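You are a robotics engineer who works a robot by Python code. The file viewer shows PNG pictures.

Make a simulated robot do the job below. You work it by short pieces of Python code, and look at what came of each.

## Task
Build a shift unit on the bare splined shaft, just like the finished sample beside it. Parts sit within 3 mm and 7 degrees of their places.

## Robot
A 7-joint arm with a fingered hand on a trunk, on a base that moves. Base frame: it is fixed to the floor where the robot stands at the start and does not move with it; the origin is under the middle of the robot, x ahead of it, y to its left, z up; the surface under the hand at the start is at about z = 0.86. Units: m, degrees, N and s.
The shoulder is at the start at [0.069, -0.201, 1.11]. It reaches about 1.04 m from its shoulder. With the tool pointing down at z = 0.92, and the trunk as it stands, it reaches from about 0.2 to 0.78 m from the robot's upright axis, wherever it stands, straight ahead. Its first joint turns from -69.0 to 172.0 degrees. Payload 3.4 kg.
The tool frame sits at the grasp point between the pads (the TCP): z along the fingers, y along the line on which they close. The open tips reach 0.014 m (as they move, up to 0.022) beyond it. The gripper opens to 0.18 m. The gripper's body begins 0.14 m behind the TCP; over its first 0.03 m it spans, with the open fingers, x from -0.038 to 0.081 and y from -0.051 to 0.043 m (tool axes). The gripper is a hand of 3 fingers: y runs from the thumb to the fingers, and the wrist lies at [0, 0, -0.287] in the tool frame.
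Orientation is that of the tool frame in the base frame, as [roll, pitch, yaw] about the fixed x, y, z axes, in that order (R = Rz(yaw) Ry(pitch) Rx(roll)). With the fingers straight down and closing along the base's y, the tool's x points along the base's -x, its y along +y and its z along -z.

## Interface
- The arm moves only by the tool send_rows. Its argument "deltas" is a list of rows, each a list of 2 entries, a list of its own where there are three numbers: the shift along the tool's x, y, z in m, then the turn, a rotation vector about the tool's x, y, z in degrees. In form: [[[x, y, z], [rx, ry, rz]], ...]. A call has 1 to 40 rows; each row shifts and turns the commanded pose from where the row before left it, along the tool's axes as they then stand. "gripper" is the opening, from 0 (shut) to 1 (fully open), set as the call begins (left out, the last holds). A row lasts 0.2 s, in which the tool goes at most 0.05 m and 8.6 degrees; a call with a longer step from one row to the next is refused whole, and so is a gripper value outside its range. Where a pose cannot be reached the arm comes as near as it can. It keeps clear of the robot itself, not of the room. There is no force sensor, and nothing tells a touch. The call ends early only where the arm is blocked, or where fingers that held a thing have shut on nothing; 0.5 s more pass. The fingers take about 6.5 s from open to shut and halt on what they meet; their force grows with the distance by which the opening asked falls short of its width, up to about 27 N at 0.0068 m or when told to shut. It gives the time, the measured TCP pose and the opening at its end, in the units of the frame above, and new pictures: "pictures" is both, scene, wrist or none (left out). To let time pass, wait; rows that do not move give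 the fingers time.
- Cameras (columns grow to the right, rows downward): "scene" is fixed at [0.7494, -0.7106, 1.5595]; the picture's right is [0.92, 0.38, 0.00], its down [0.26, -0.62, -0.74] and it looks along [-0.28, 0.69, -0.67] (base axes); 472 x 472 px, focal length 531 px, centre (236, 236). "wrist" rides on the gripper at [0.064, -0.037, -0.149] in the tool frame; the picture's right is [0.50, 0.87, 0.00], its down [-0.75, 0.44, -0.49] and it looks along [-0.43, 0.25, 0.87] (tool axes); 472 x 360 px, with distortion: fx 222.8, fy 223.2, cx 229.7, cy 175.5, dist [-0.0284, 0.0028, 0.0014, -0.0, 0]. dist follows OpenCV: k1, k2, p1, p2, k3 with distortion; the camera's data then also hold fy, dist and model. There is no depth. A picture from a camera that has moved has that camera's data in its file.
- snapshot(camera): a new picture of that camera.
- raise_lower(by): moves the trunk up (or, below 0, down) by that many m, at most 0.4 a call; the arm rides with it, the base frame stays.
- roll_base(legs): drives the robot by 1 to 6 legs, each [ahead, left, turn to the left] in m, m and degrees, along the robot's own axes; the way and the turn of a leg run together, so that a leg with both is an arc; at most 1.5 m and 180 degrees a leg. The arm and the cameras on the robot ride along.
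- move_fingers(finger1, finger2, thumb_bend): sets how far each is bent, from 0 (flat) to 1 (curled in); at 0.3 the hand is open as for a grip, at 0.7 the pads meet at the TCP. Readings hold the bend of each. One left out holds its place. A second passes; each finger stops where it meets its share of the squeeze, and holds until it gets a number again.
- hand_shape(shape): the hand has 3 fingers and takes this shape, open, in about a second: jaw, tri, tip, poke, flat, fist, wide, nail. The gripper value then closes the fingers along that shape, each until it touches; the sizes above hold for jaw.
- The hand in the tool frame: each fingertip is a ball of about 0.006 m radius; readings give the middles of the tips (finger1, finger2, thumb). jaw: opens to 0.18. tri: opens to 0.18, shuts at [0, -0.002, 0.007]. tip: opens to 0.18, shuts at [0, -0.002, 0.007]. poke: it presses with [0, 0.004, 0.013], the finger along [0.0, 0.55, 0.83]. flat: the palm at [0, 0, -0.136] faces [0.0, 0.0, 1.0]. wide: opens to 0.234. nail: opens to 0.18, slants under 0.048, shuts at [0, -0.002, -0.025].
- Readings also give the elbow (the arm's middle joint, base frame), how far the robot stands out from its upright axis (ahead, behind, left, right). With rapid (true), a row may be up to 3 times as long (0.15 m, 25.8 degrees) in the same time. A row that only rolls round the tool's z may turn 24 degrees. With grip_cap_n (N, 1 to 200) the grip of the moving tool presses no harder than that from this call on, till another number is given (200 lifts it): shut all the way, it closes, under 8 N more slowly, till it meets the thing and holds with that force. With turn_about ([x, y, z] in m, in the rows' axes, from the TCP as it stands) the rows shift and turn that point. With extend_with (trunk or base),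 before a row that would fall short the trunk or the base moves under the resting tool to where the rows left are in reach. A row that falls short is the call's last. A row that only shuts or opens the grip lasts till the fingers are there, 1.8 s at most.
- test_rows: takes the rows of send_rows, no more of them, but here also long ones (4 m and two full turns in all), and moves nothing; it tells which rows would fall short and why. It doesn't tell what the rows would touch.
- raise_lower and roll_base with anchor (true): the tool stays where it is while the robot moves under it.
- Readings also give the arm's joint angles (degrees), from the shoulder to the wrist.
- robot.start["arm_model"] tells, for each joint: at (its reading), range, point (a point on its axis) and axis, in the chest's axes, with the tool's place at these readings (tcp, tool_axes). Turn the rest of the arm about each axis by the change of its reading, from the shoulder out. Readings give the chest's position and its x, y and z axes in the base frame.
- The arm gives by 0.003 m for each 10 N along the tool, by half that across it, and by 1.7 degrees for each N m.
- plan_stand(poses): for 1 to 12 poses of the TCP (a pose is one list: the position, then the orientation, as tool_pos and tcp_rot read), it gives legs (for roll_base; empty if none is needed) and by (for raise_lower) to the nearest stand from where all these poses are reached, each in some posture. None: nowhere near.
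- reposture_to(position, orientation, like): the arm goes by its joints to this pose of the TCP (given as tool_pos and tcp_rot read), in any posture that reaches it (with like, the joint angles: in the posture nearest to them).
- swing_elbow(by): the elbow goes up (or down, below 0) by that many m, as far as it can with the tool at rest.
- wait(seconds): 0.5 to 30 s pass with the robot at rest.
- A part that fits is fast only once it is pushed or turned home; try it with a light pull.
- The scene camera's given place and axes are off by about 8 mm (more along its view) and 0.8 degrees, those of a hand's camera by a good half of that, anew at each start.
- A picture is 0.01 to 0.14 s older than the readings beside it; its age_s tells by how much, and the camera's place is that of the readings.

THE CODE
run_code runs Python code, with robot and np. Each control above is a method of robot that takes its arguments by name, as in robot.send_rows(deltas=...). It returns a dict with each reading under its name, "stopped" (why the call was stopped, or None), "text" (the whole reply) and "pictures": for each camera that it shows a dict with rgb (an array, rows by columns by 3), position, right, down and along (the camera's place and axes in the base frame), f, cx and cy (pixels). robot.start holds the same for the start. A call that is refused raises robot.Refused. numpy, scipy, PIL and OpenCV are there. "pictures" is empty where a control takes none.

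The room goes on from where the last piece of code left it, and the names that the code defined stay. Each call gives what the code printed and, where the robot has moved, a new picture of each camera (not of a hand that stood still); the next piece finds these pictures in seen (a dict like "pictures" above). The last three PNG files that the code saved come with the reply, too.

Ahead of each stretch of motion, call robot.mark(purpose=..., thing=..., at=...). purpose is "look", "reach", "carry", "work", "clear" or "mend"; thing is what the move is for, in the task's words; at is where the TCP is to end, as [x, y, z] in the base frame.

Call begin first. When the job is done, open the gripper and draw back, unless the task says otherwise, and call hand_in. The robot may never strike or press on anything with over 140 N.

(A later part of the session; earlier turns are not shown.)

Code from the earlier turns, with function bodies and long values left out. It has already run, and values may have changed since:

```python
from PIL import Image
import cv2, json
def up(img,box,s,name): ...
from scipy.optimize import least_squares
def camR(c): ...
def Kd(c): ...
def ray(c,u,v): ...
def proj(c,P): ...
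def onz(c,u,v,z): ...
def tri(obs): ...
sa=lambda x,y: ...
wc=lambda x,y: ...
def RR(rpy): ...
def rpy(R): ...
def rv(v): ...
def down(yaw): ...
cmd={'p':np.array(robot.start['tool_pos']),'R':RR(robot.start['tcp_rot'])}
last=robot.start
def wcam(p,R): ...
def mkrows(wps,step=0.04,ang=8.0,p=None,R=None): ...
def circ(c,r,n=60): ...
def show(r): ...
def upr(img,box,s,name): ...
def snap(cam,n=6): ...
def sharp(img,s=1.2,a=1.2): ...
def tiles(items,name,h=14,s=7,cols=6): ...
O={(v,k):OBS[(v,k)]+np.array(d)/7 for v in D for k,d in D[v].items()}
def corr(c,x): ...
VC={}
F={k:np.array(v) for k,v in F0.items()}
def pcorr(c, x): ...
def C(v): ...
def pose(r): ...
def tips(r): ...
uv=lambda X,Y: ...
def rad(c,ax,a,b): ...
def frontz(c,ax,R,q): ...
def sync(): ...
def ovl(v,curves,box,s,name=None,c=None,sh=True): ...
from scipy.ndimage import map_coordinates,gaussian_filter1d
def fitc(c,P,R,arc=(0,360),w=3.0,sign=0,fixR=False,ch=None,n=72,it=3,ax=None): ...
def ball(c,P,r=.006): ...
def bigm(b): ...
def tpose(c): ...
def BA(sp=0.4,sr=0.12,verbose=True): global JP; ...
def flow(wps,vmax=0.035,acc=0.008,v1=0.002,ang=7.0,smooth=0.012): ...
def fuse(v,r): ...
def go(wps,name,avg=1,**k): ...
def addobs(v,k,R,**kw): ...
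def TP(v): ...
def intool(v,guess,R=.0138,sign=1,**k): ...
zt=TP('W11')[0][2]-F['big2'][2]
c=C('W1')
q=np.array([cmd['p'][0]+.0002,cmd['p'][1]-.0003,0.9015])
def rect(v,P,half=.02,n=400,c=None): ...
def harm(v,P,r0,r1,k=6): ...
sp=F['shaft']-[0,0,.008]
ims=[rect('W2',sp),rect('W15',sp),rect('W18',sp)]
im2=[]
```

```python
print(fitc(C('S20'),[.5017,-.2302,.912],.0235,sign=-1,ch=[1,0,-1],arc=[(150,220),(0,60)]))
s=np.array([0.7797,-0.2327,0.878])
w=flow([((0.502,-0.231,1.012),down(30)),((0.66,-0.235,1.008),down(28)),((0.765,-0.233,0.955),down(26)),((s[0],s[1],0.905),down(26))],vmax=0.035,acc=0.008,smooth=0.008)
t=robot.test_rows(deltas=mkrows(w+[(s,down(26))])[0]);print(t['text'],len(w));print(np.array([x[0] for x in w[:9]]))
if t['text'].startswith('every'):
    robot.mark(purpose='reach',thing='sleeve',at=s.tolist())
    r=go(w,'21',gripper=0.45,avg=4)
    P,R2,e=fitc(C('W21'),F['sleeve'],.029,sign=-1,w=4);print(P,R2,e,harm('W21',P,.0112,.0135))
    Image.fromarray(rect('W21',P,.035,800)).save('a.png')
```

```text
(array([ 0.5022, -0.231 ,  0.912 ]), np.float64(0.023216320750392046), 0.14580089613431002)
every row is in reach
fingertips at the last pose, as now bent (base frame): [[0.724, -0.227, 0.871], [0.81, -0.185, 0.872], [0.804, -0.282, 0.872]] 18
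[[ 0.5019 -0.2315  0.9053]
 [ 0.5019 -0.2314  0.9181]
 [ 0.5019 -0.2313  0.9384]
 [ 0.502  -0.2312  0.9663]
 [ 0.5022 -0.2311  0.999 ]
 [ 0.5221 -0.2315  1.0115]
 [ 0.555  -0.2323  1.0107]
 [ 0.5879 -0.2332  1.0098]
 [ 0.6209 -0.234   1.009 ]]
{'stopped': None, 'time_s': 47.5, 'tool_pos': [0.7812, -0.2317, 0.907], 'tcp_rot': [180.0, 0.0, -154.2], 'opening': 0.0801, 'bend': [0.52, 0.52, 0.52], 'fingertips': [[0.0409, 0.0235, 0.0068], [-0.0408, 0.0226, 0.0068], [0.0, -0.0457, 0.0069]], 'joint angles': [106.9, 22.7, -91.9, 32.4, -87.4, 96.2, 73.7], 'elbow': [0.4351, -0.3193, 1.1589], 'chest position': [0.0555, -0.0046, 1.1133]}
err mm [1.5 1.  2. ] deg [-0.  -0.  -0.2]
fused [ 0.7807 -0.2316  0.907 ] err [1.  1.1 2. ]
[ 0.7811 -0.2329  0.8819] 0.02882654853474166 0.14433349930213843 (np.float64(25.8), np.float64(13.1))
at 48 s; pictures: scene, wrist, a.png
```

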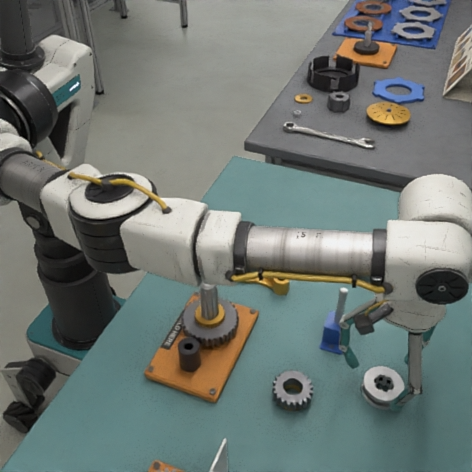

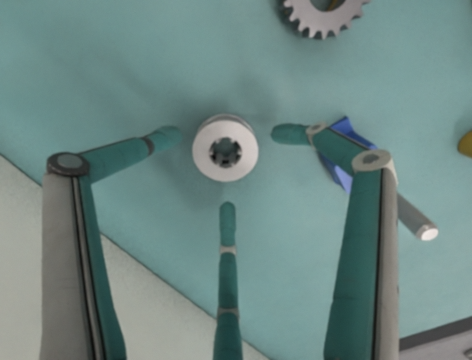

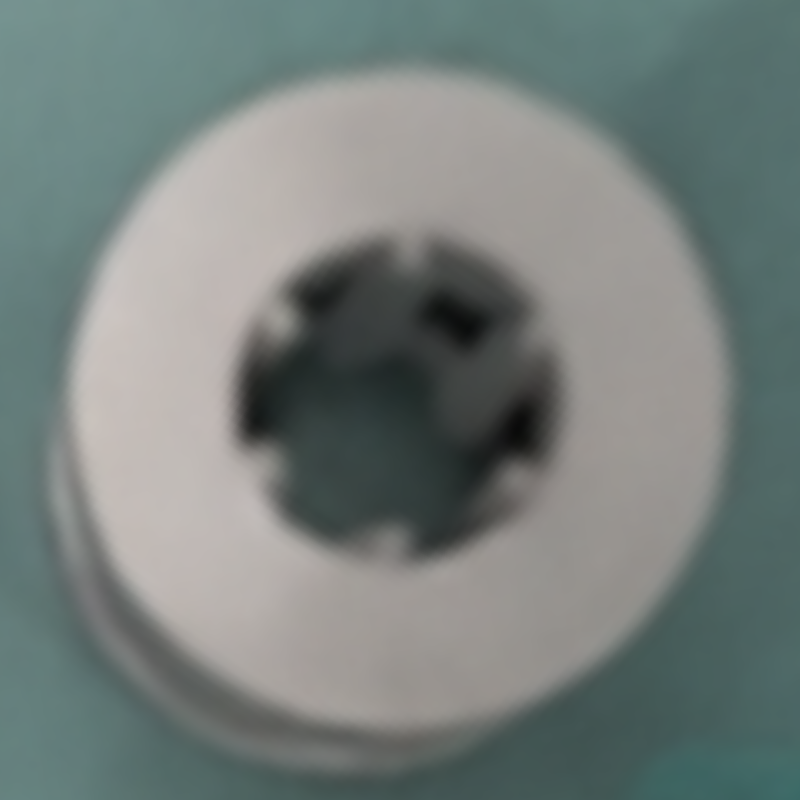

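```python
O[('W21','sleeve')]=proj(C('W21'),P)[0]
addobs('W21','rod',.0045,sign=-1,ch=[1,0,0],w=4)
r=go(flow([(cmd['p']+[0.0002,-0.0013,-0.0285],down(26))],vmax=0.009,acc=0.004),'22',gripper=0.41)
P,R2,e=fitc(C('W22'),F['sleeve'],.029,sign=-1,w=4);print(P,R2,e,P-TP('W22')[0]);O[('W22','sleeve')]=proj(C('W22'),P)[0]
_=ovl('S22',[ball(C('S22'),t) for t in tips(last)],(330,330,440,430),8,'b.png')
```

```text
W21 rod [-0.4  0.7] 4.5 0.14
{'stopped': None, 'time_s': 49.1, 'tool_pos': [0.7816, -0.2307, 0.8793], 'tcp_rot': [180.0, 0.0, -154.2], 'opening': 0.0733, 'bend': [0.54, 0.54, 0.54], 'fingertips': [[0.0371, 0.0221, 0.0084], [-0.0369, 0.0216, 0.0063], [0.0, -0.0439, 0.0081]], 'joint angles': [104.7, 23.4, -92.0, 33.7, -87.7, 94.0, 74.4], 'elbow': [0.4342, -0.3222, 1.1439], 'chest position': [0.0555, -0.0046, 1.1133]}
err mm [1.7 3.3 2.8] deg [-0.  -0.  -0.2]
fused [ 0.7814 -0.2315  0.8785] err [1.5 2.5 2. ]
[ 0.7813 -0.233   0.8819] 0.02875058926844301 0.18722688995449557 [-0.0001 -0.0015  0.0034]
at 49 s; pictures: scene, wrist, b.png
```

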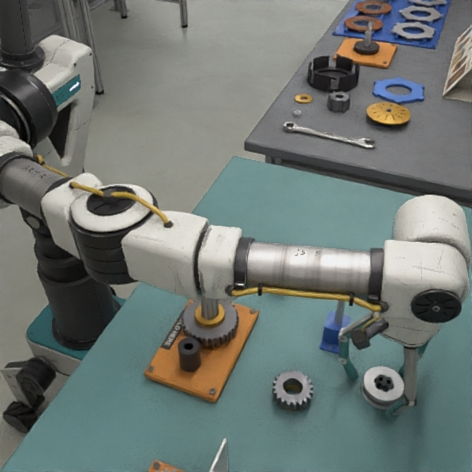

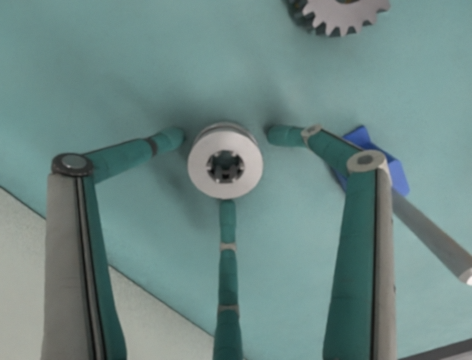

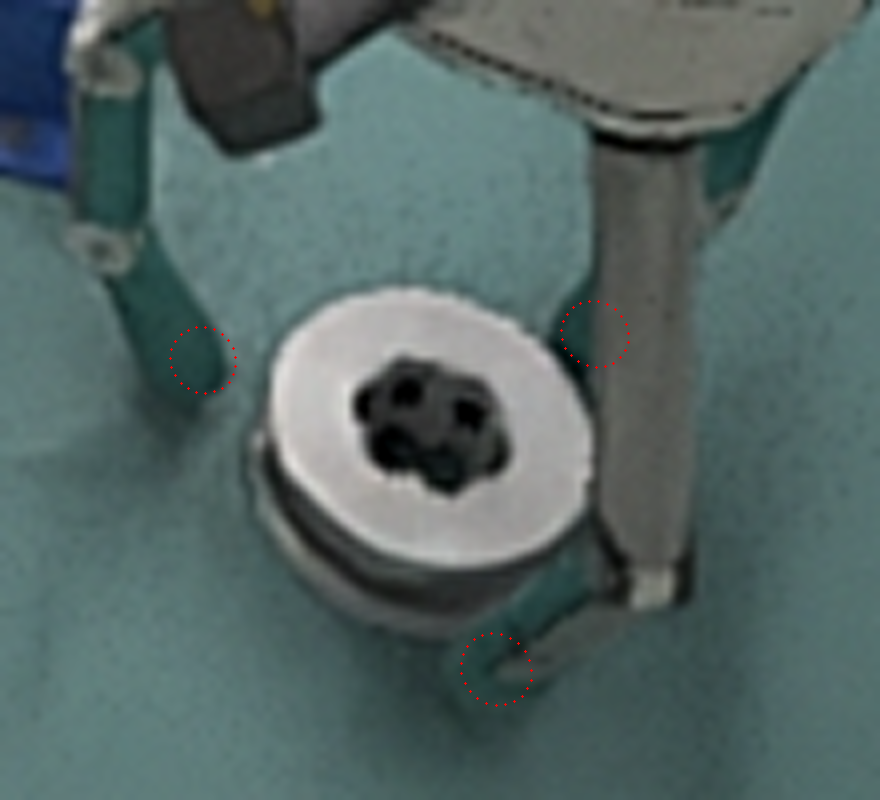

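```python
r=go([],'23',hold=1,gripper=0.0)
a=intool('W23',[0,0,-.0035],R=.029,sign=-1,w=4);print(a,harm('W23',a[4],.0112,.0135))
robot.mark(purpose='carry',thing='sleeve',at=[0.502,-0.230,0.931])
r=go(flow([(cmd['p']+[-0.002,0,.02],down(26))],vmax=0.007,acc=0.003),'24',avg=2)
a=intool('W24',[0,0,-.0035],R=.029,sign=-1,w=4);print(a,harm('W24',a[4],.0112,.0135))
Image.fromarray(np.hstack([ovl(v,[],(160,105,300,225),4) for v in ('W23','W24')])).save('a.png')
Image.fromarray(np.hstack([ovl(v,[],(330,330,440,430),5) for v in ('S23','S24')])).save('b.png')
```

```text
{'stopped': None, 'time_s': 50.9, 'tool_pos': [0.7816, -0.2308, 0.8795], 'tcp_rot': [179.9, -0.1, -154.1], 'opening': 0.0498, 'bend': [0.6, 0.6, 0.58], 'fingertips': [[0.0246, 0.0166, 0.0066], [-0.0256, 0.0139, 0.0067], [0.0006, -0.032, 0.0069]], 'joint angles': [104.7, 23.3, -92.0, 33.4, -87.6, 94.1, 74.2], 'elbow': [0.4342, -0.3222, 1.1439], 'chest position': [0.0554, -0.0047, 1.1133]}
err mm [1.7 3.2 3. ] deg [ 0.0462  0.1337 -0.1001]
fused [ 0.7814 -0.2316  0.8787] err [1.5 2.4 2.2]
(array([ 0.87, -0.95, -3.5 ]), np.float64(28.78), 0.21, array([225.8 , 168.03]), array([ 0.7811, -0.2328,  0.8822])) (np.float64(25.7), np.float64(15.3))
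{'stopped': None, 'time_s': 52.8, 'tool_pos': [0.7784, -0.2322, 0.8968], 'tcp_rot': [-180.0, 0.0, -154.1], 'opening': 0.0493, 'bend': [0.6, 0.61, 0.58], 'fingertips': [[0.0253, 0.0142, 0.0071], [-0.0225, 0.0137, 0.0062], [0.0001, -0.031, 0.006]], 'joint angles': [106.1, 23.7, -91.8, 34.5, -87.6, 95.4, 74.8], 'elbow': [0.432, -0.3271, 1.1543], 'chest position': [0.0545, -0.0048, 1.113]}
err mm [0.5 1.8 0.3] deg [-0.  -0.  -0.1]
fused [ 0.7783 -0.232   0.8961] err [ 0.4  2.  -0.4]
(array([ 1.36, -0.65, -3.5 ]), np.float64(28.77), 0.26, array([226.46, 167.7 ]), array([ 0.7773, -0.2332,  0.8996])) (np.float64(25.4), np.float64(15.4))
at 53 s; pictures: scene, wrist, a.png, b.png
```

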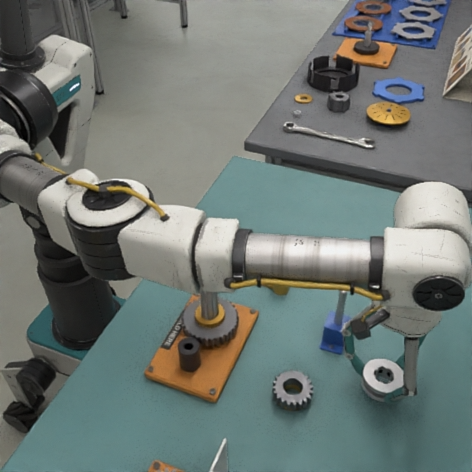

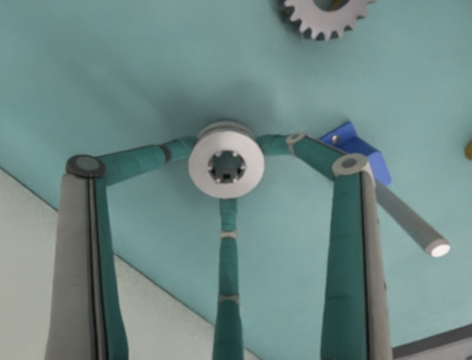

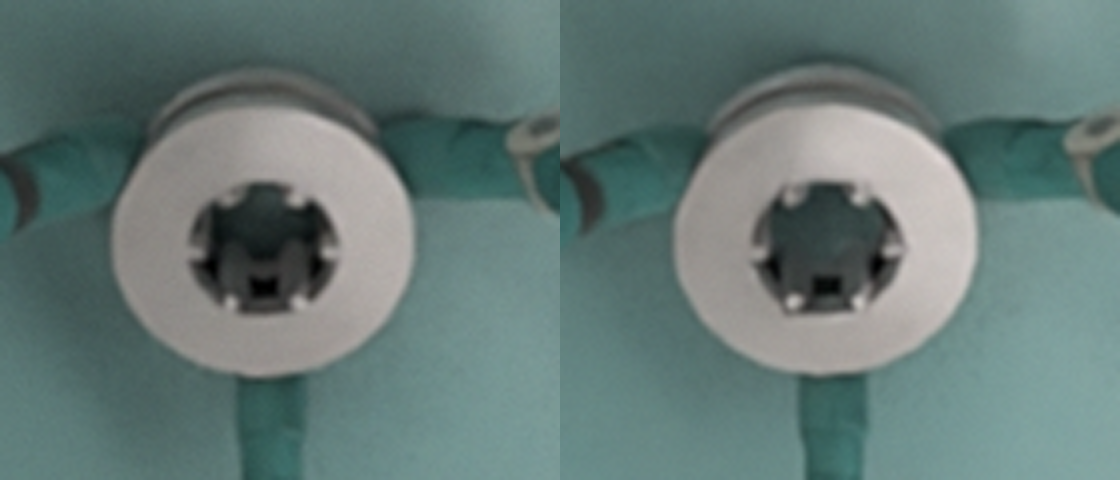

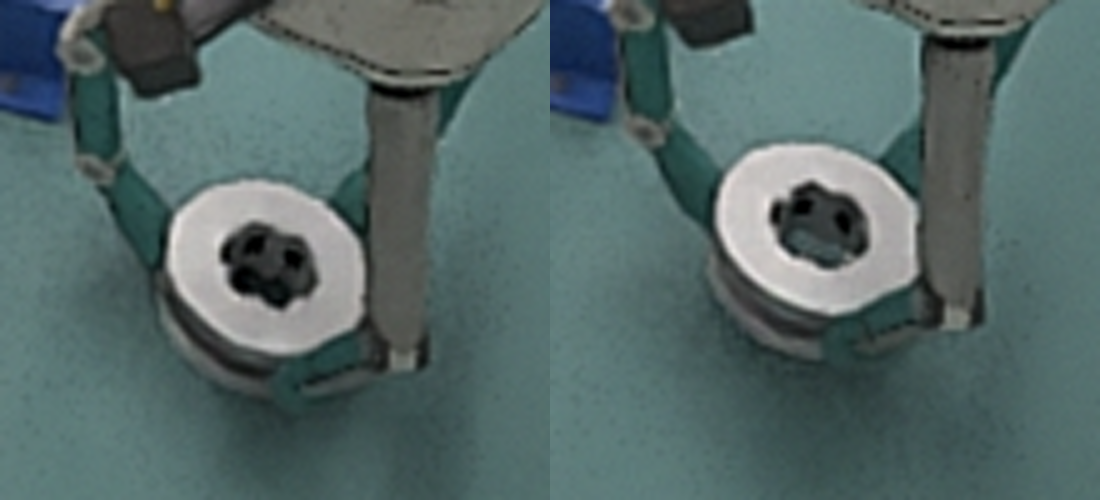

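```python
Y=0.8;tgt=np.array([0.5030,-0.2302,1.004])
r=go(flow([((0.765,-0.234,0.945),down(24)),((0.66,-0.233,1.005),down(12)),((0.55,-0.231,1.016),down(Y+1)),(tgt+[0.004,0,0.008],down(Y)),(tgt,down(Y))],vmax=0.022,acc=0.004,v1=0.001,smooth=0.008),'25',avg=4)
a=intool('W25',[0.001,0,-.0035],R=.029,sign=-1,w=3);print(a,harm('W25',a[4],.0112,.0135))
g=a[4]
_=ovl('W25',[circ(g,.029),circ(g-[0,0,.022],.029),circ(F['shaft'],.0081,20),circ(F['socket'],.0065,20)]+[circ(F[k],.004,12) for k in ('s1','s2','s3','s4','rod')],(110,20,350,240),5,'a.png')
_=ovl('S25',[circ(g,.029),circ(g-[0,0,.022],.029)],(160,220,260,340),8,'b.png')
```

```text
{'stopped': None, 'time_s': 57.4, 'tool_pos': [0.5032, -0.2285, 1.004], 'tcp_rot': [-180.0, 0.1, -179.2], 'opening': 0.0492, 'bend': [0.6, 0.61, 0.58], 'fingertips': [[0.0253, 0.0142, 0.0071], [-0.0225, 0.0137, 0.0062], [0.0001, -0.0295, 0.0066]], 'joint angles': [119.0, 55.6, -88.0, 101.9, -75.5, 105.3, 137.5], 'elbow': [0.2956, -0.5002, 1.1966], 'chest position': [0.0525, -0.0045, 1.1133]}
err mm [0.2 1.7 0. ] deg [ 0.0014 -0.1     0.    ]
fused [ 0.5037 -0.2278  1.004 ] err [ 0.7  2.4 -0. ]
(array([ 1.5 , -0.75, -3.5 ]), np.float64(28.87), 0.49, array([226.44, 167.5 ]), array([ 0.5022, -0.2285,  1.0075])) (np.float64(0.6), np.float64(10.2))
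at 57 s; pictures: scene, wrist, a.png, b.png
```

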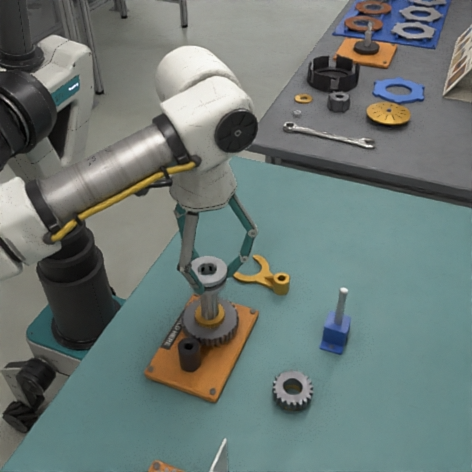

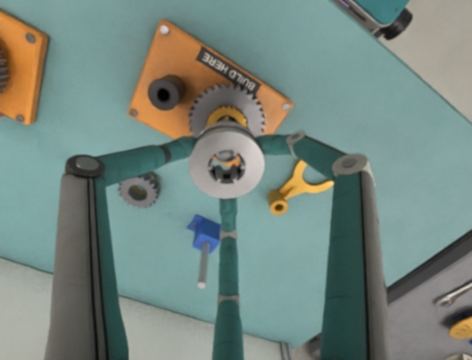

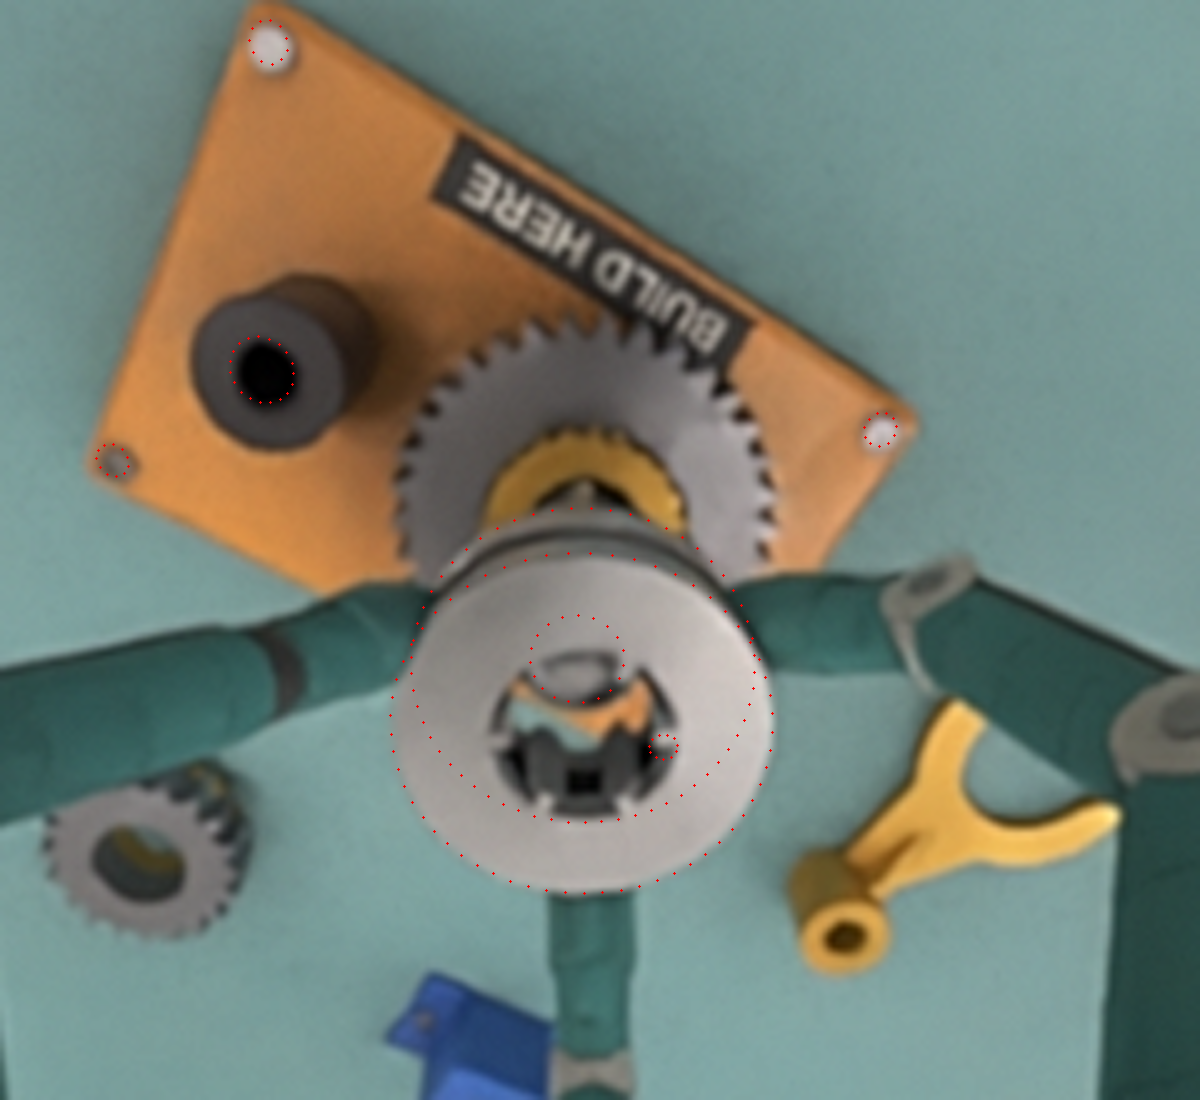

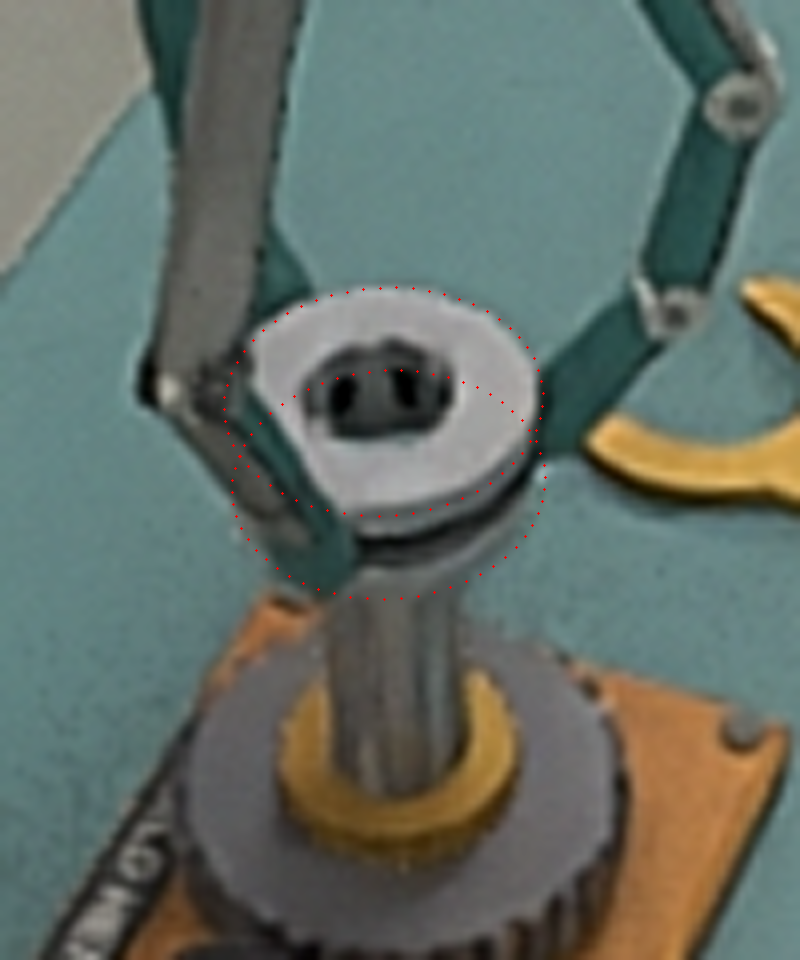

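```python
for k in ('s1','s2','s4'):addobs('W25',k,.0045,sign=1,ch=[1,0,-1])
addobs('W25','socket',.0065,sign=1);addobs('W25','boss',.0065,sign=1);addobs('W25','small',.014,sign=1);addobs('W25','rod',.0048,sign=-1,ch=[1,0,0])
for v in ('W17','W18'):
    addobs(v,'socket',.0065,sign=1,w=4);addobs(v,'s2',.0045,sign=1,ch=[1,0,-1])
addobs('W18','s4',.0045,sign=1,ch=[1,0,-1]);addobs('W17','rod',.0048,sign=-1,ch=[1,0,0])
BA(sp=0.5,sr=0.1,verbose=False);print({k:F[k] for k in ('shaft','socket','rod','boss','small','sleeve')},VC['W25'],VC['W18'])
def arcm(R,z,a,b,st=5,c=(0,0)):
    t=np.radians(np.arange(a,b+.1,st));e=np.stack([np.cos(t),np.sin(t),0*t],1);return e*R+[c[0],c[1],z],e,np.cross([0,0,1],e)
def fitm(items,p,R,w=2.5,prior=(5,5,5,5,5,5),it=3):
    """items: (view,(points,outward normals,tangents),sign,channel); returns the pose"""
    x=np.zeros(6);p=np.array(p,float);T=lambda x:(p+x[:3]*1e-3,rv(x[3:])@R)
    cs={v:C(v) for v,*_ in items}
    for k in range(it):
        pp,Q=T(x);M=[]
        for v,(X,N,Tg),sg,ch in items:
            c=cs[v];img=np.array(c.get('F',c['rgb']),float);W=pp+X@Q.T;q=proj(c,W);tg=proj(c,W+1e-4*Tg@Q.T)-q
            nr=np.stack([tg[:,1],-tg[:,0]],1);nr/=np.linalg.norm(nr,axis=1)[:,None];nr*=np.sign(((proj(c,W+1e-4*N@Q.T)-q)*nr).sum(1))[:,None]
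            s=np.arange(-w-2,w+2.01,.1);S=q[:,None]+s[None,:,None]*nr[:,None]-.5
            I=np.stack([map_coordinates(img[...,j],[S[...,1],S[...,0]],order=3,mode='nearest') for j in range(3)],-1)
            G=gaussian_filter1d(I,5,axis=1,order=1);g=(G@np.array(ch or [1,1,1.]))*sg if sg else np.linalg.norm(G,axis=2)
            g[:,np.abs(s)>w]=-1e9;M.append((c,X,q+s[g.argmax(1)][:,None]*nr,nr,np.clip(g.max(1)/np.median(g.max(1)),0,1)))
        def f(x,parts=False):
            pp,Q=T(x);r=[((proj(c,pp+X@Q.T)-m)*nr).sum(1)*wt/.6 for c,X,m,nr,wt in M]
            return r if parts else np.concatenate(r+[x/np.array(prior)])
        so=least_squares(f,x,loss='soft_l1',f_scale=.6);x=so.x;w=max(1.5,w*.7)
    print('x',x.round(2),'sd',np.sqrt(np.diag(np.linalg.inv(so.jac.T@so.jac))).round(2),'res',[(round(float(r.mean()*.6),2),round(float(r.std()*.6),2)) for r in f(x,True)])
    return T(x)
Rs=.0288
for n,sarc in (('22',(120,270)),('24',(120,260)),('25',(280,400))):
    p,R=TP('W'+n);a0=int(rpy(R)[2]%360-180)+210
    pp,Q=fitm([('W'+n,arcm(Rs,0,a0+60,a0+300),-1,None),('W'+n,arcm(Rs,0,a0-40,a0+40),-1,None),('W'+n,arcm(Rs,-.006,a0-35,a0+35),-1,None),('S'+n,arcm(Rs,0,*sarc),-1,None),('S'+n,arcm(Rs,0,50,130),-1,None)],p+R@np.array([.001,-.001,-.0035]),np.eye(3),prior=(5,5,2,5,5,.01))
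    print(n,pp,pp+Q@[0,0,-.022])
```

```text
W25 s1 [0.7 1.4] 4.8 0.18
W25 s2 [0.  1.9] 4.2 0.11
W25 s4 [0.7 0.5] 4.5 0.17
W25 socket [0.4 1.3] 6.3 0.17
W25 boss [0.  0.1] 6.2 0.07
W25 small [0.5 1.2] 13.6 0.12
W25 rod [-0.7  0.2] 5.7 0.36
W17 socket [-1.1 -0.5] 6.4 0.42
W17 s2 [-1.2 -0.1] 4.5 0.13
W18 socket [-2.3  0.5] 6.0 0.58
W18 s2 [-2.   0.8] 4.7 0.18
W18 s4 [-1.3 -1.2] 4.7 0.14
W17 rod [-2.9 -1.9] 5.9 0.54
W [ 3.1948 -1.8509 -8.1226 -0.1676 -0.0419  0.5284] [0.3232 0.352  0.4417 0.0742 0.0739 0.0642] 
S [-1.0231 -0.3256 -3.3203  0.0745 -0.0691  0.4171] [1.3309 1.3063 0.9335 0.094  0.0908 0.0737] [ 76.4552 -78.2715   7.2782  92.3165 -29.7219   6.2979]
rms 0.19312147137329266
{'shaft': array([ 0.5018, -0.2301,  0.9821]), 'socket': array([ 0.502 , -0.3053,  0.9188]), 'rod': array([ 0.6917, -0.1594,  0.9713]), 'boss': array([ 0.5766, -0.0949,  0.8877]), 'small': array([ 0.6602, -0.2908,  0.886 ]), 'sleeve': array([ 0.7809, -0.2331,  0.8821])} [-0.7388 -0.7785  0.4702 -0.0446  0.0056 -0.0161] [ 1.5009 -0.3147  0.4291  0.0517  0.0203  0.0314]
x [ 0.56 -0.05 -0.1   0.32 -0.16 -0.  ] sd [0.16 0.21 0.43 0.61 0.7  0.01] res [(0.11, 0.18), (-0.27, 0.18), (1.42, 0.15), (-0.22, 0.24), (-0.24, 0.16)]
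22 [ 0.7811 -0.2328  0.8818] [ 0.7812 -0.2327  0.8598]
x [-0.49  0.25  0.8  -1.89 -0.93  0.  ] sd [0.17 0.23 0.46 0.67 0.68 0.01] res [(0.13, 0.18), (-0.4, 0.18), (1.35, 0.16), (-0.14, 0.22), (-0.42, 0.24)]
24 [ 0.7773 -0.2331  0.9004] [ 0.7777 -0.2338  0.8785]
x [-0.61  0.14  1.   -2.02 -0.28  0.  ] sd [0.14 0.19 0.35 0.54 0.59 0.01] res [(0.06, 0.19), (-0.07, 0.45), (0.16, 0.93), (-0.08, 0.35), (-0.02, 0.16)]
25 [ 0.5014 -0.2294  1.0089] [ 0.5015 -0.2302  0.9869]
at 57 s; pictures: none, as the robot has not moved
```

```python
Rl=rv([2,0.4,-0.3])@down(Y)
q=cmd['p']+[0.0004,-0.0008,0]
r=go(flow([(q+[0,0,-.005],Rl),(q+[0,0,-.024],Rl)],vmax=0.004,acc=0.002,v1=.001,smooth=.002),'26',avg=3)
a=intool('W26',[0.001,0,-.0045],R=.029,sign=-1,w=3);print(a,harm('W26',a[4],.0112,.0135))
_=ovl('W26',[circ(F['shaft'],.0081,20)],(170,110,285,215),9,'a.png')
_=ovl('S26',[],(160,230,260,350),8,'b.png')
```

```text
{'stopped': None, 'time_s': 59.7, 'tool_pos': [0.5033, -0.2299, 0.9794], 'tcp_rot': [177.9, -0.4, -179.8], 'opening': 0.0492, 'bend': [0.6, 0.61, 0.58], 'fingertips': [[0.0253, 0.0142, 0.0071], [-0.0225, 0.0137, 0.0062], [0.0001, -0.0295, 0.0066]], 'joint angles': [116.2, 57.7, -88.2, 103.0, -75.9, 102.2, 136.9], 'elbow': [0.2918, -0.5086, 1.1784], 'chest position': [0.0525, -0.0045, 1.1133]}
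err mm [-0.1  1.1 -0.6] deg [ 0.0954  0.0234 -0.3072]
fused [ 0.5038 -0.23    0.98  ] err [ 0.4  1.  -0. ]
(array([ 1.65, -0.86, -4.53]), np.float64(28.7), 0.29, array([226.64, 167.84]), array([ 0.5022, -0.231 ,  0.9845])) (np.float64(59.6), np.float64(18.3))
at 60 s; pictures: scene, wrist, a.png, b.png
```

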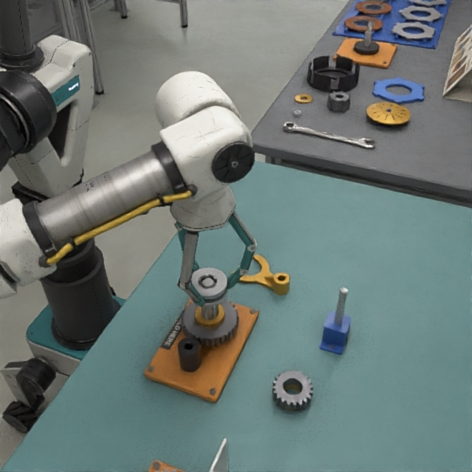

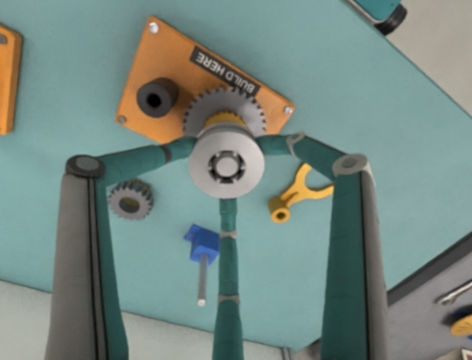

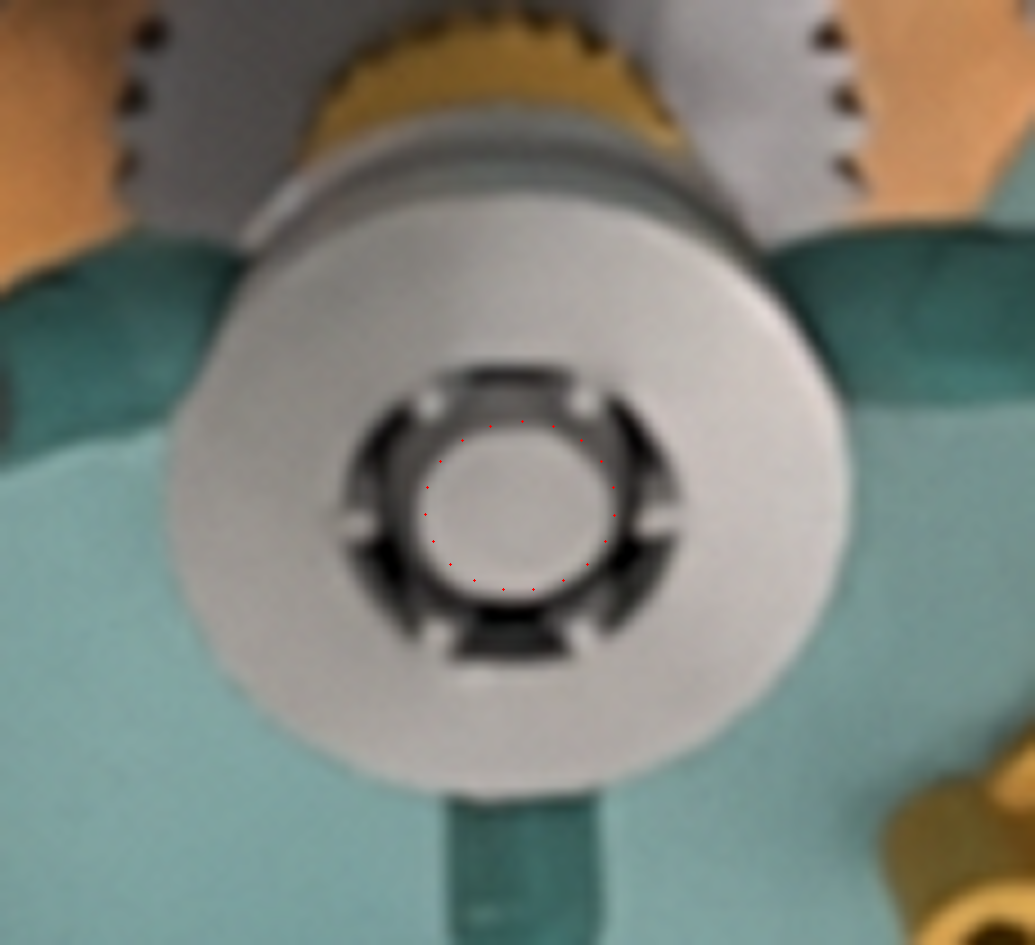

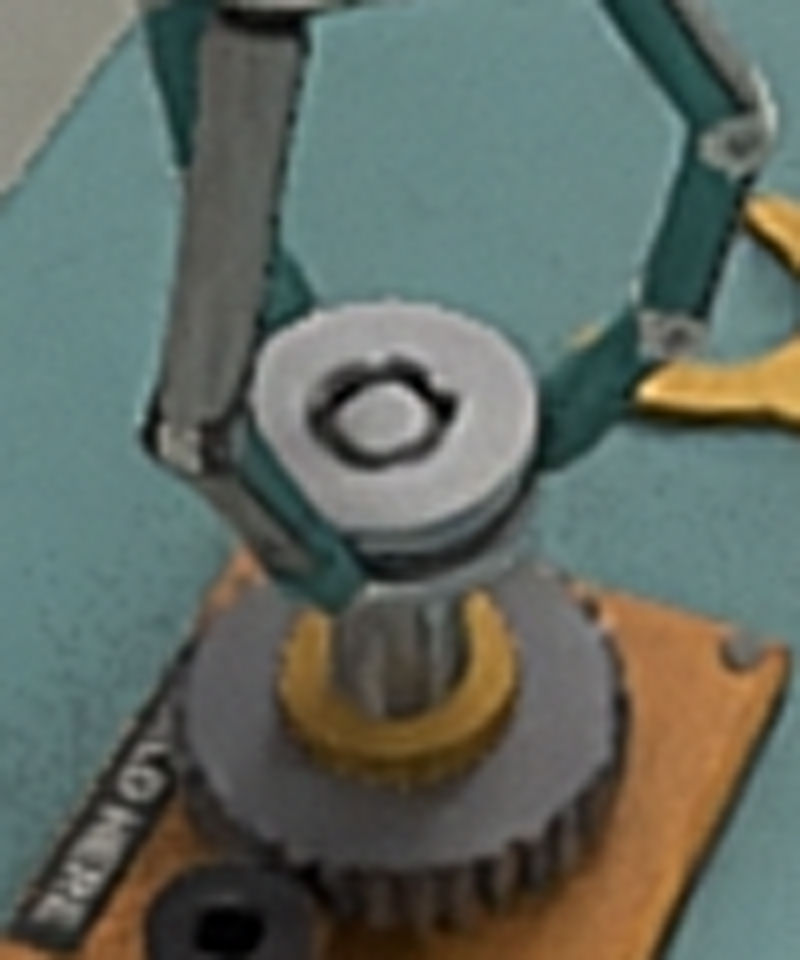

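```python
addobs('W26','shaft',.0081,sign=-1);addobs('W26','socket',.0065,sign=1)
for k in ('s1','s2','s4'):addobs('W26',k,.0045,sign=1,ch=[1,0,-1])
r=go(flow([(cmd['p']+[0.0003,-0.0003,-.051],Rl)],vmax=0.008,acc=0.002,v1=.001),'27',avg=3)
a=intool('W27',[0.001,0,-.0045],R=.029,sign=-1,w=3,arc=(80,340));print(a)
Q=fitc(C('S27'),a[4],.029,sign=-1,arc=(280,430));print(Q)
_=ovl('W27',[circ(F['shaft'],.0081,20)],(140,90,320,250),6,'a.png')
_=ovl('S27',[circ([.5018,-.2301,.9345],.029)],(160,255,260,375),8,'b.png')
```

```text
W26 shaft [ 1. -0.] 8.4 0.17
W26 socket [ 0.9 -0.5] 6.4 0.21
W26 s1 [ 0.8 -0. ] 4.8 0.18
W26 s2 [ 0.4 -0.1] 4.3 0.11
W26 s4 [ 1.  -0.3] 4.6 0.15
{'stopped': None, 'time_s': 62.2, 'tool_pos': [0.5027, -0.2296, 0.9309], 'tcp_rot': [178.0, -0.4, -179.8], 'opening': 0.0497, 'bend': [0.6, 0.61, 0.58], 'fingertips': [[0.0253, 0.0142, 0.0071], [-0.0225, 0.0137, 0.0062], [0.0004, -0.0316, 0.0057]], 'joint angles': [111.7, 58.8, -89.5, 105.5, -79.4, 97.9, 137.3], 'elbow': [0.2898, -0.5154, 1.1607], 'chest position': [0.0535, -0.0054, 1.1146]}
err mm [-1.   1.7  1.9] deg [-0.0046  0.0228 -0.3065]
fused [ 0.5035 -0.2286  0.9312] err [-0.2  2.7  2.2]
(array([ 1.62, -1.31, -4.54]), np.float64(28.76), 0.27, array([226.09, 167.61]), array([ 0.5019, -0.2301,  0.9357]))
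(array([ 0.5013, -0.2303,  0.9357]), np.float64(0.02948222797307539), 0.16956350255240593)
at 62 s; pictures: scene, wrist, a.png, b.png
```

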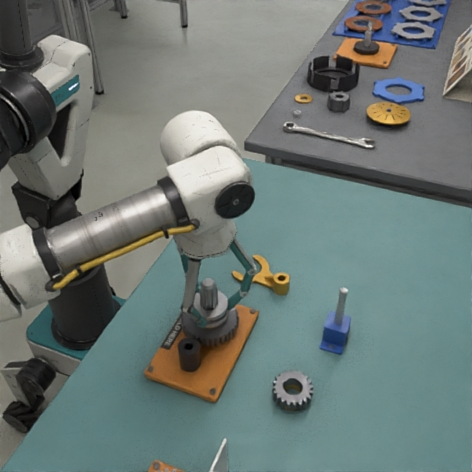

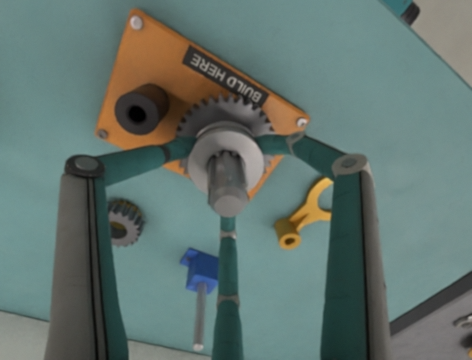

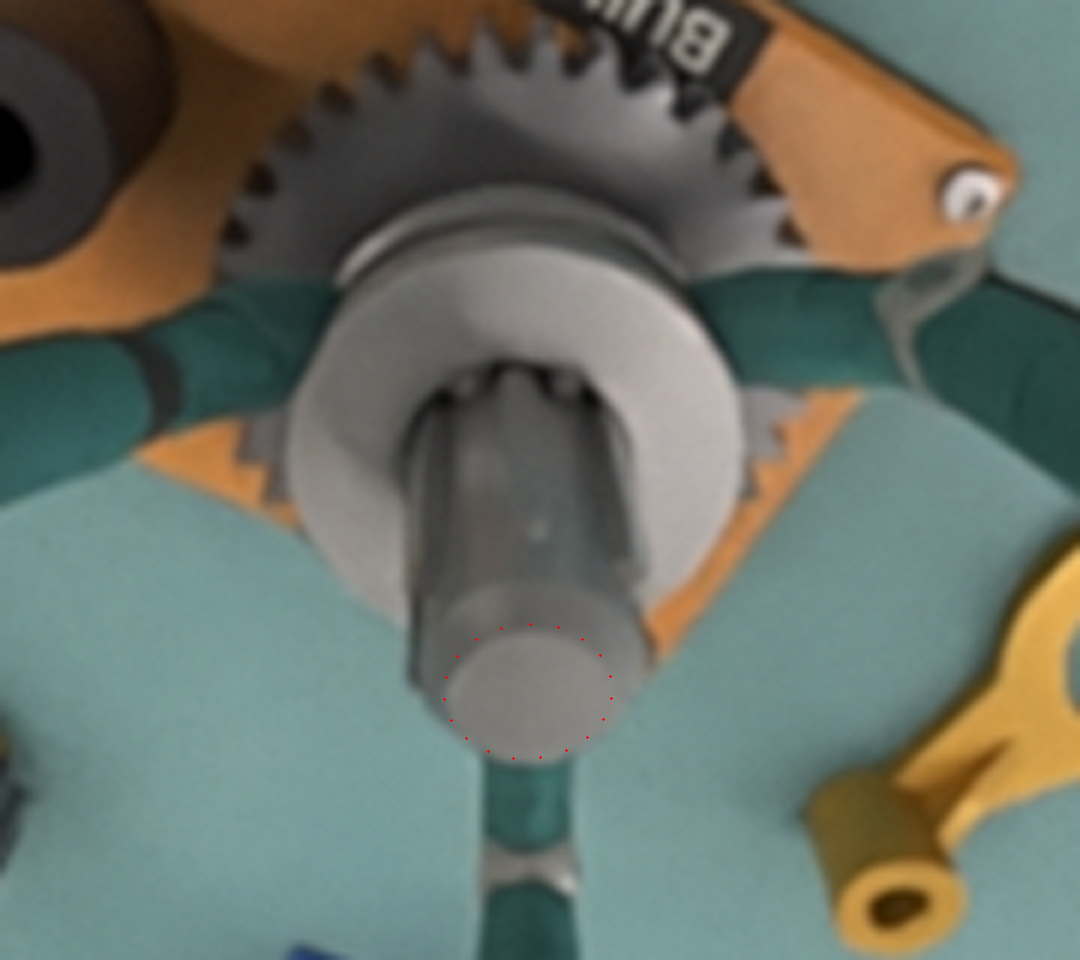

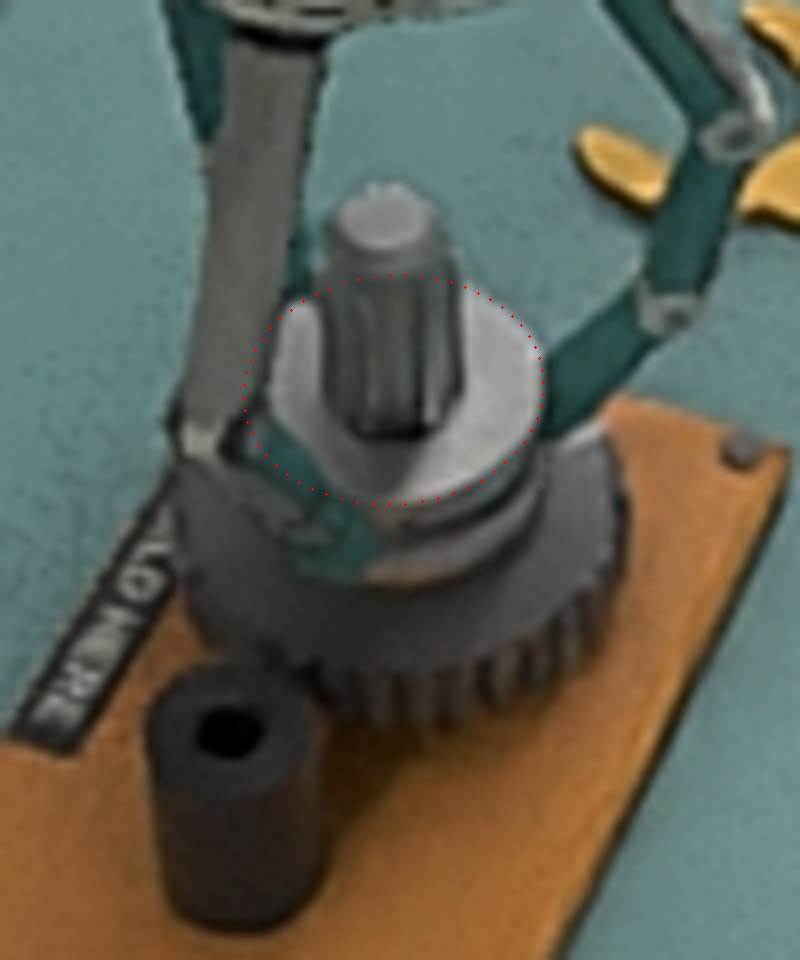

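```python
robot.mark(purpose='clear',thing='sleeve',at=[0.503,-0.23,1.01])
r=go([],'28',hold=1,gripper=0.42,avg=3)
addobs('W28','shaft',.0081,sign=-1,arc=(120,330));addobs('W28','socket',.0065,sign=1);addobs('W28','boss',.0065,sign=1);addobs('W26','boss',.0065,sign=1)
for k in ('s1','s2'):addobs('W28',k,.0045,sign=1,ch=[1,0,-1])
BA(sp=0.5,sr=0.1,verbose=False);print({k:F[k] for k in ('shaft','socket','rod','boss','small','sleeve')})
pp,Q=fitm([('W28',arcm(Rs,0,80,340),-1,None),('S28',arcm(Rs+.0004,0,290,430),-1,None)],[.5018,-.2301,.935],np.eye(3),prior=(5,5,3,1,1,.01));print(pp)
ims=[]
for v in ('W7','W17','W20','W26'):
    im=rect(v,[0.535,-0.08,0.868],.06,600)
    for i in range(0,600,50):im[i,::4]=255;im[::4,i]=255
    ims.append(im)
Image.fromarray(np.vstack([np.hstack(ims[:2]),np.hstack(ims[2:])])).save('a.png')
```

```text
{'stopped': None, 'time_s': 63.7, 'tool_pos': [0.5024, -0.229, 0.9281], 'tcp_rot': [178.0, -0.5, -179.8], 'opening': 0.0767, 'bend': [0.53, 0.53, 0.53], 'fingertips': [[0.039, 0.0227, 0.0063], [-0.0392, 0.023, 0.0082], [0.0005, -0.0449, 0.0071]], 'joint angles': [111.5, 59.1, -89.5, 105.7, -79.5, 97.6, 137.2], 'elbow': [0.286, -0.5144, 1.1583], 'chest position': [0.0537, -0.0054, 1.1145]}
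err mm [-1.3  2.3 -0.9] deg [-0.0052  0.1228 -0.3065]
fused [ 0.5028 -0.2296  0.9289] err [-0.9  1.7 -0.1]
W28 shaft [0.  0.2] 7.9 0.17
W28 socket [ 0.7 -0.5] 6.9 0.82
W28 boss [-0.6 -0.3] 6.0 0.08
W26 boss [ 0.8 -0.4] 6.2 0.13
W28 s1 [-0.3  0.1] 5.0 0.2
W28 s2 [-0.4  0. ] 4.5 0.08
W [ 3.14   -1.9131 -8.0871 -0.1766 -0.0293  0.5239] [0.3195 0.3473 0.4362 0.0723 0.0723 0.0626] 
S [-1.0285 -0.3282 -3.206   0.0718 -0.0659  0.4219] [1.3202 1.3072 0.9284 0.0942 0.0902 0.0734] [ 76.4328 -78.2752   7.3349  92.2857 -29.7425   6.3491]
rms 0.1960014775804727
{'shaft': array([ 0.5019, -0.2301,  0.9822]), 'socket': array([ 0.5021, -0.3053,  0.9194]), 'rod': array([ 0.6917, -0.1595,  0.9713]), 'boss': array([ 0.5766, -0.0949,  0.8874]), 'small': array([ 0.6603, -0.2908,  0.886 ]), 'sleeve': array([ 0.7809, -0.2332,  0.8821])}
x [-0.09 -0.61  0.93 -0.31  0.27  0.  ] sd [0.19 0.19 0.44 0.65 0.81 0.01] res [(0.14, 0.22), (0.2, 0.28)]
[ 0.5017 -0.2307  0.9359]
at 64 s; pictures: scene, wrist, a.png
```

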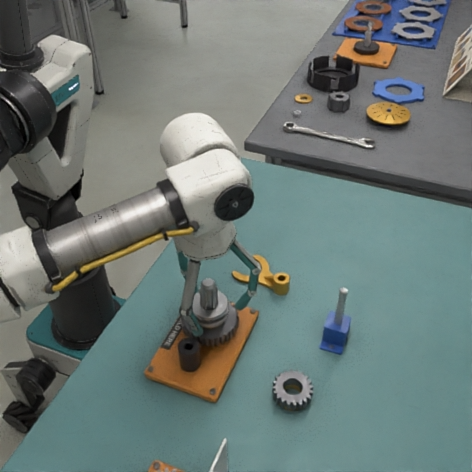

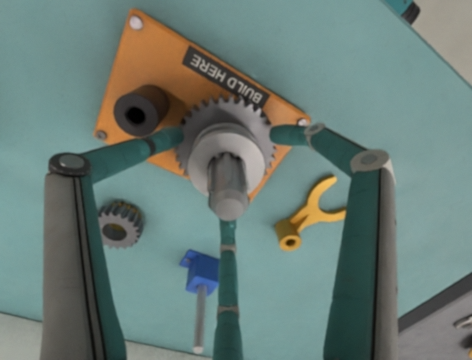

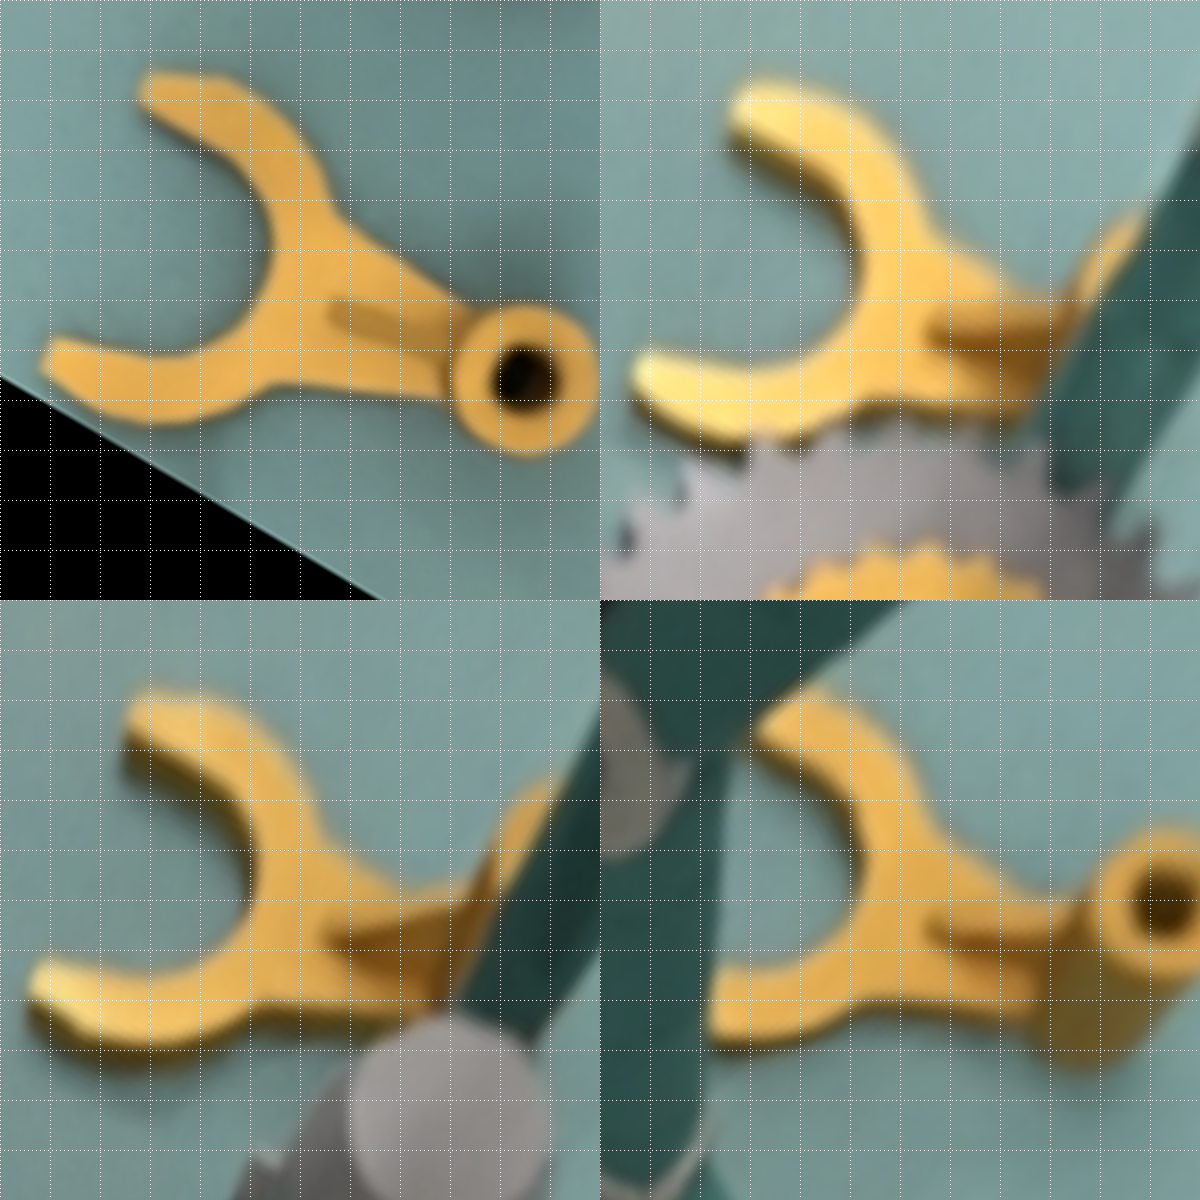

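```python
b=F['boss'];YF=69.4
robot.mark(purpose='reach',thing='shift fork',at=[b[0],b[1],0.884])
w=flow([((0.503,-0.231,1.012),down(4)),((0.545,-0.16,1.005),down(40)),((0.572,-0.103,0.95),down(66)),((b[0],b[1]-.001,0.915),down(YF))],vmax=0.03,acc=0.008,smooth=0.008)
print(np.array([x[0] for x in w[:9]]))
r=go(w,'29',avg=3)
def seg(a,b,z,n=8):
    a=np.array([*a,z]);b=np.array([*b,z]);t=(b-a)/np.linalg.norm(b-a)
    return np.linspace(a,b,n),np.tile(np.cross(t,[0,0,1]),(n,1)),np.tile(t,(n,1))
def inv(m): return m[0],-m[1],m[2]
def forkm(z):
    # fork frame: origin under the boss axis, y toward the mouth
    D=.075
    return dict(inner=inv(arcm(.023,z,185,355,8,(0,D))),outL=arcm(.036,z,185,235,6,(0,D)),outR=arcm(.036,z,305,355,6,(0,D)),
     tipR=seg((.0305,D+.014),(.0265,D+.014),z,3),tipL=seg((-.0265,D+.014),(-.0305,D+.014),z,3),
     inR=seg((.0247,D+.012),(.0233,D+.002),z,4),inL=seg((-.0233,D+.002),(-.0247,D+.012),z,4),
     oR=seg((.0354,D+.002),(.0326,D+.012),z,4),oL=seg((-.0326,D+.012),(-.0354,D+.002),z,4),
     armR=seg((.0125,.019),(.0175,.041),z,6),armL=seg((-.0175,.041),(-.0125,.019),z,6))
HB=.028;TF=.007
fp=np.array([b[0],b[1],b[2]-HB]);fR=rv([0,0,YF])
def fcur(p,R,zs=(TF,)): return [p+m[0]@R.T for z in zs for m in forkm(z).values()]+[p+circ([0,0,HB],r_,30)@R.T for r_ in (.0063,.0135)]
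_=ovl('W7',fcur(fp,fR),(160,0,280,90),9,'a.png')
_=ovl('W29',fcur(fp,fR),(190,110,350,230),7,'b.png')
_=ovl('S0',fcur(fp,fR),(222,245,302,305),12,'c.png')
print(fitc(C('W29'),b,.0063,sign=1),fitc(C('W29'),b,.0135,sign=-1))
```

```text
[[ 0.5037 -0.2313  0.9345]
 [ 0.5035 -0.2312  0.948 ]
 [ 0.5034 -0.2312  0.9694]
 [ 0.5032 -0.231   0.9986]
 [ 0.5075 -0.2234  1.0112]
 [ 0.5156 -0.2098  1.0099]
 [ 0.5237 -0.1961  1.0086]
 [ 0.5317 -0.1824  1.0072]
 [ 0.5398 -0.1687  1.0058]]
{'stopped': None, 'time_s': 67.4, 'tool_pos': [0.5754, -0.0941, 0.9159], 'tcp_rot': [-180.0, 0.0, -110.7], 'opening': 0.0761, 'bend': [0.53, 0.53, 0.53], 'fingertips': [[0.039, 0.0227, 0.0063], [-0.0392, 0.023, 0.0082], [0.0001, -0.0437, 0.006]], 'joint angles': [107.9, 35.4, -88.2, 89.9, -83.4, 96.8, 75.6], 'elbow': [0.3983, -0.3989, 1.1605], 'chest position': [0.0531, -0.0039, 1.114]}
err mm [-1.2383  1.7556  0.9   ] deg [-0.  -0.  -0.1]
fused [ 0.5757 -0.0945  0.9155] err [-1.   1.4  0.5]
(array([ 0.5762, -0.095 ,  0.8874]), np.float64(0.006515697079030655), 0.34847341620180833) (array([ 0.5754, -0.095 ,  0.8874]), np.float64(0.013886116062418933), 0.15947864686651061)
at 67 s; pictures: scene, wrist, a.png, b.png, c.png
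```

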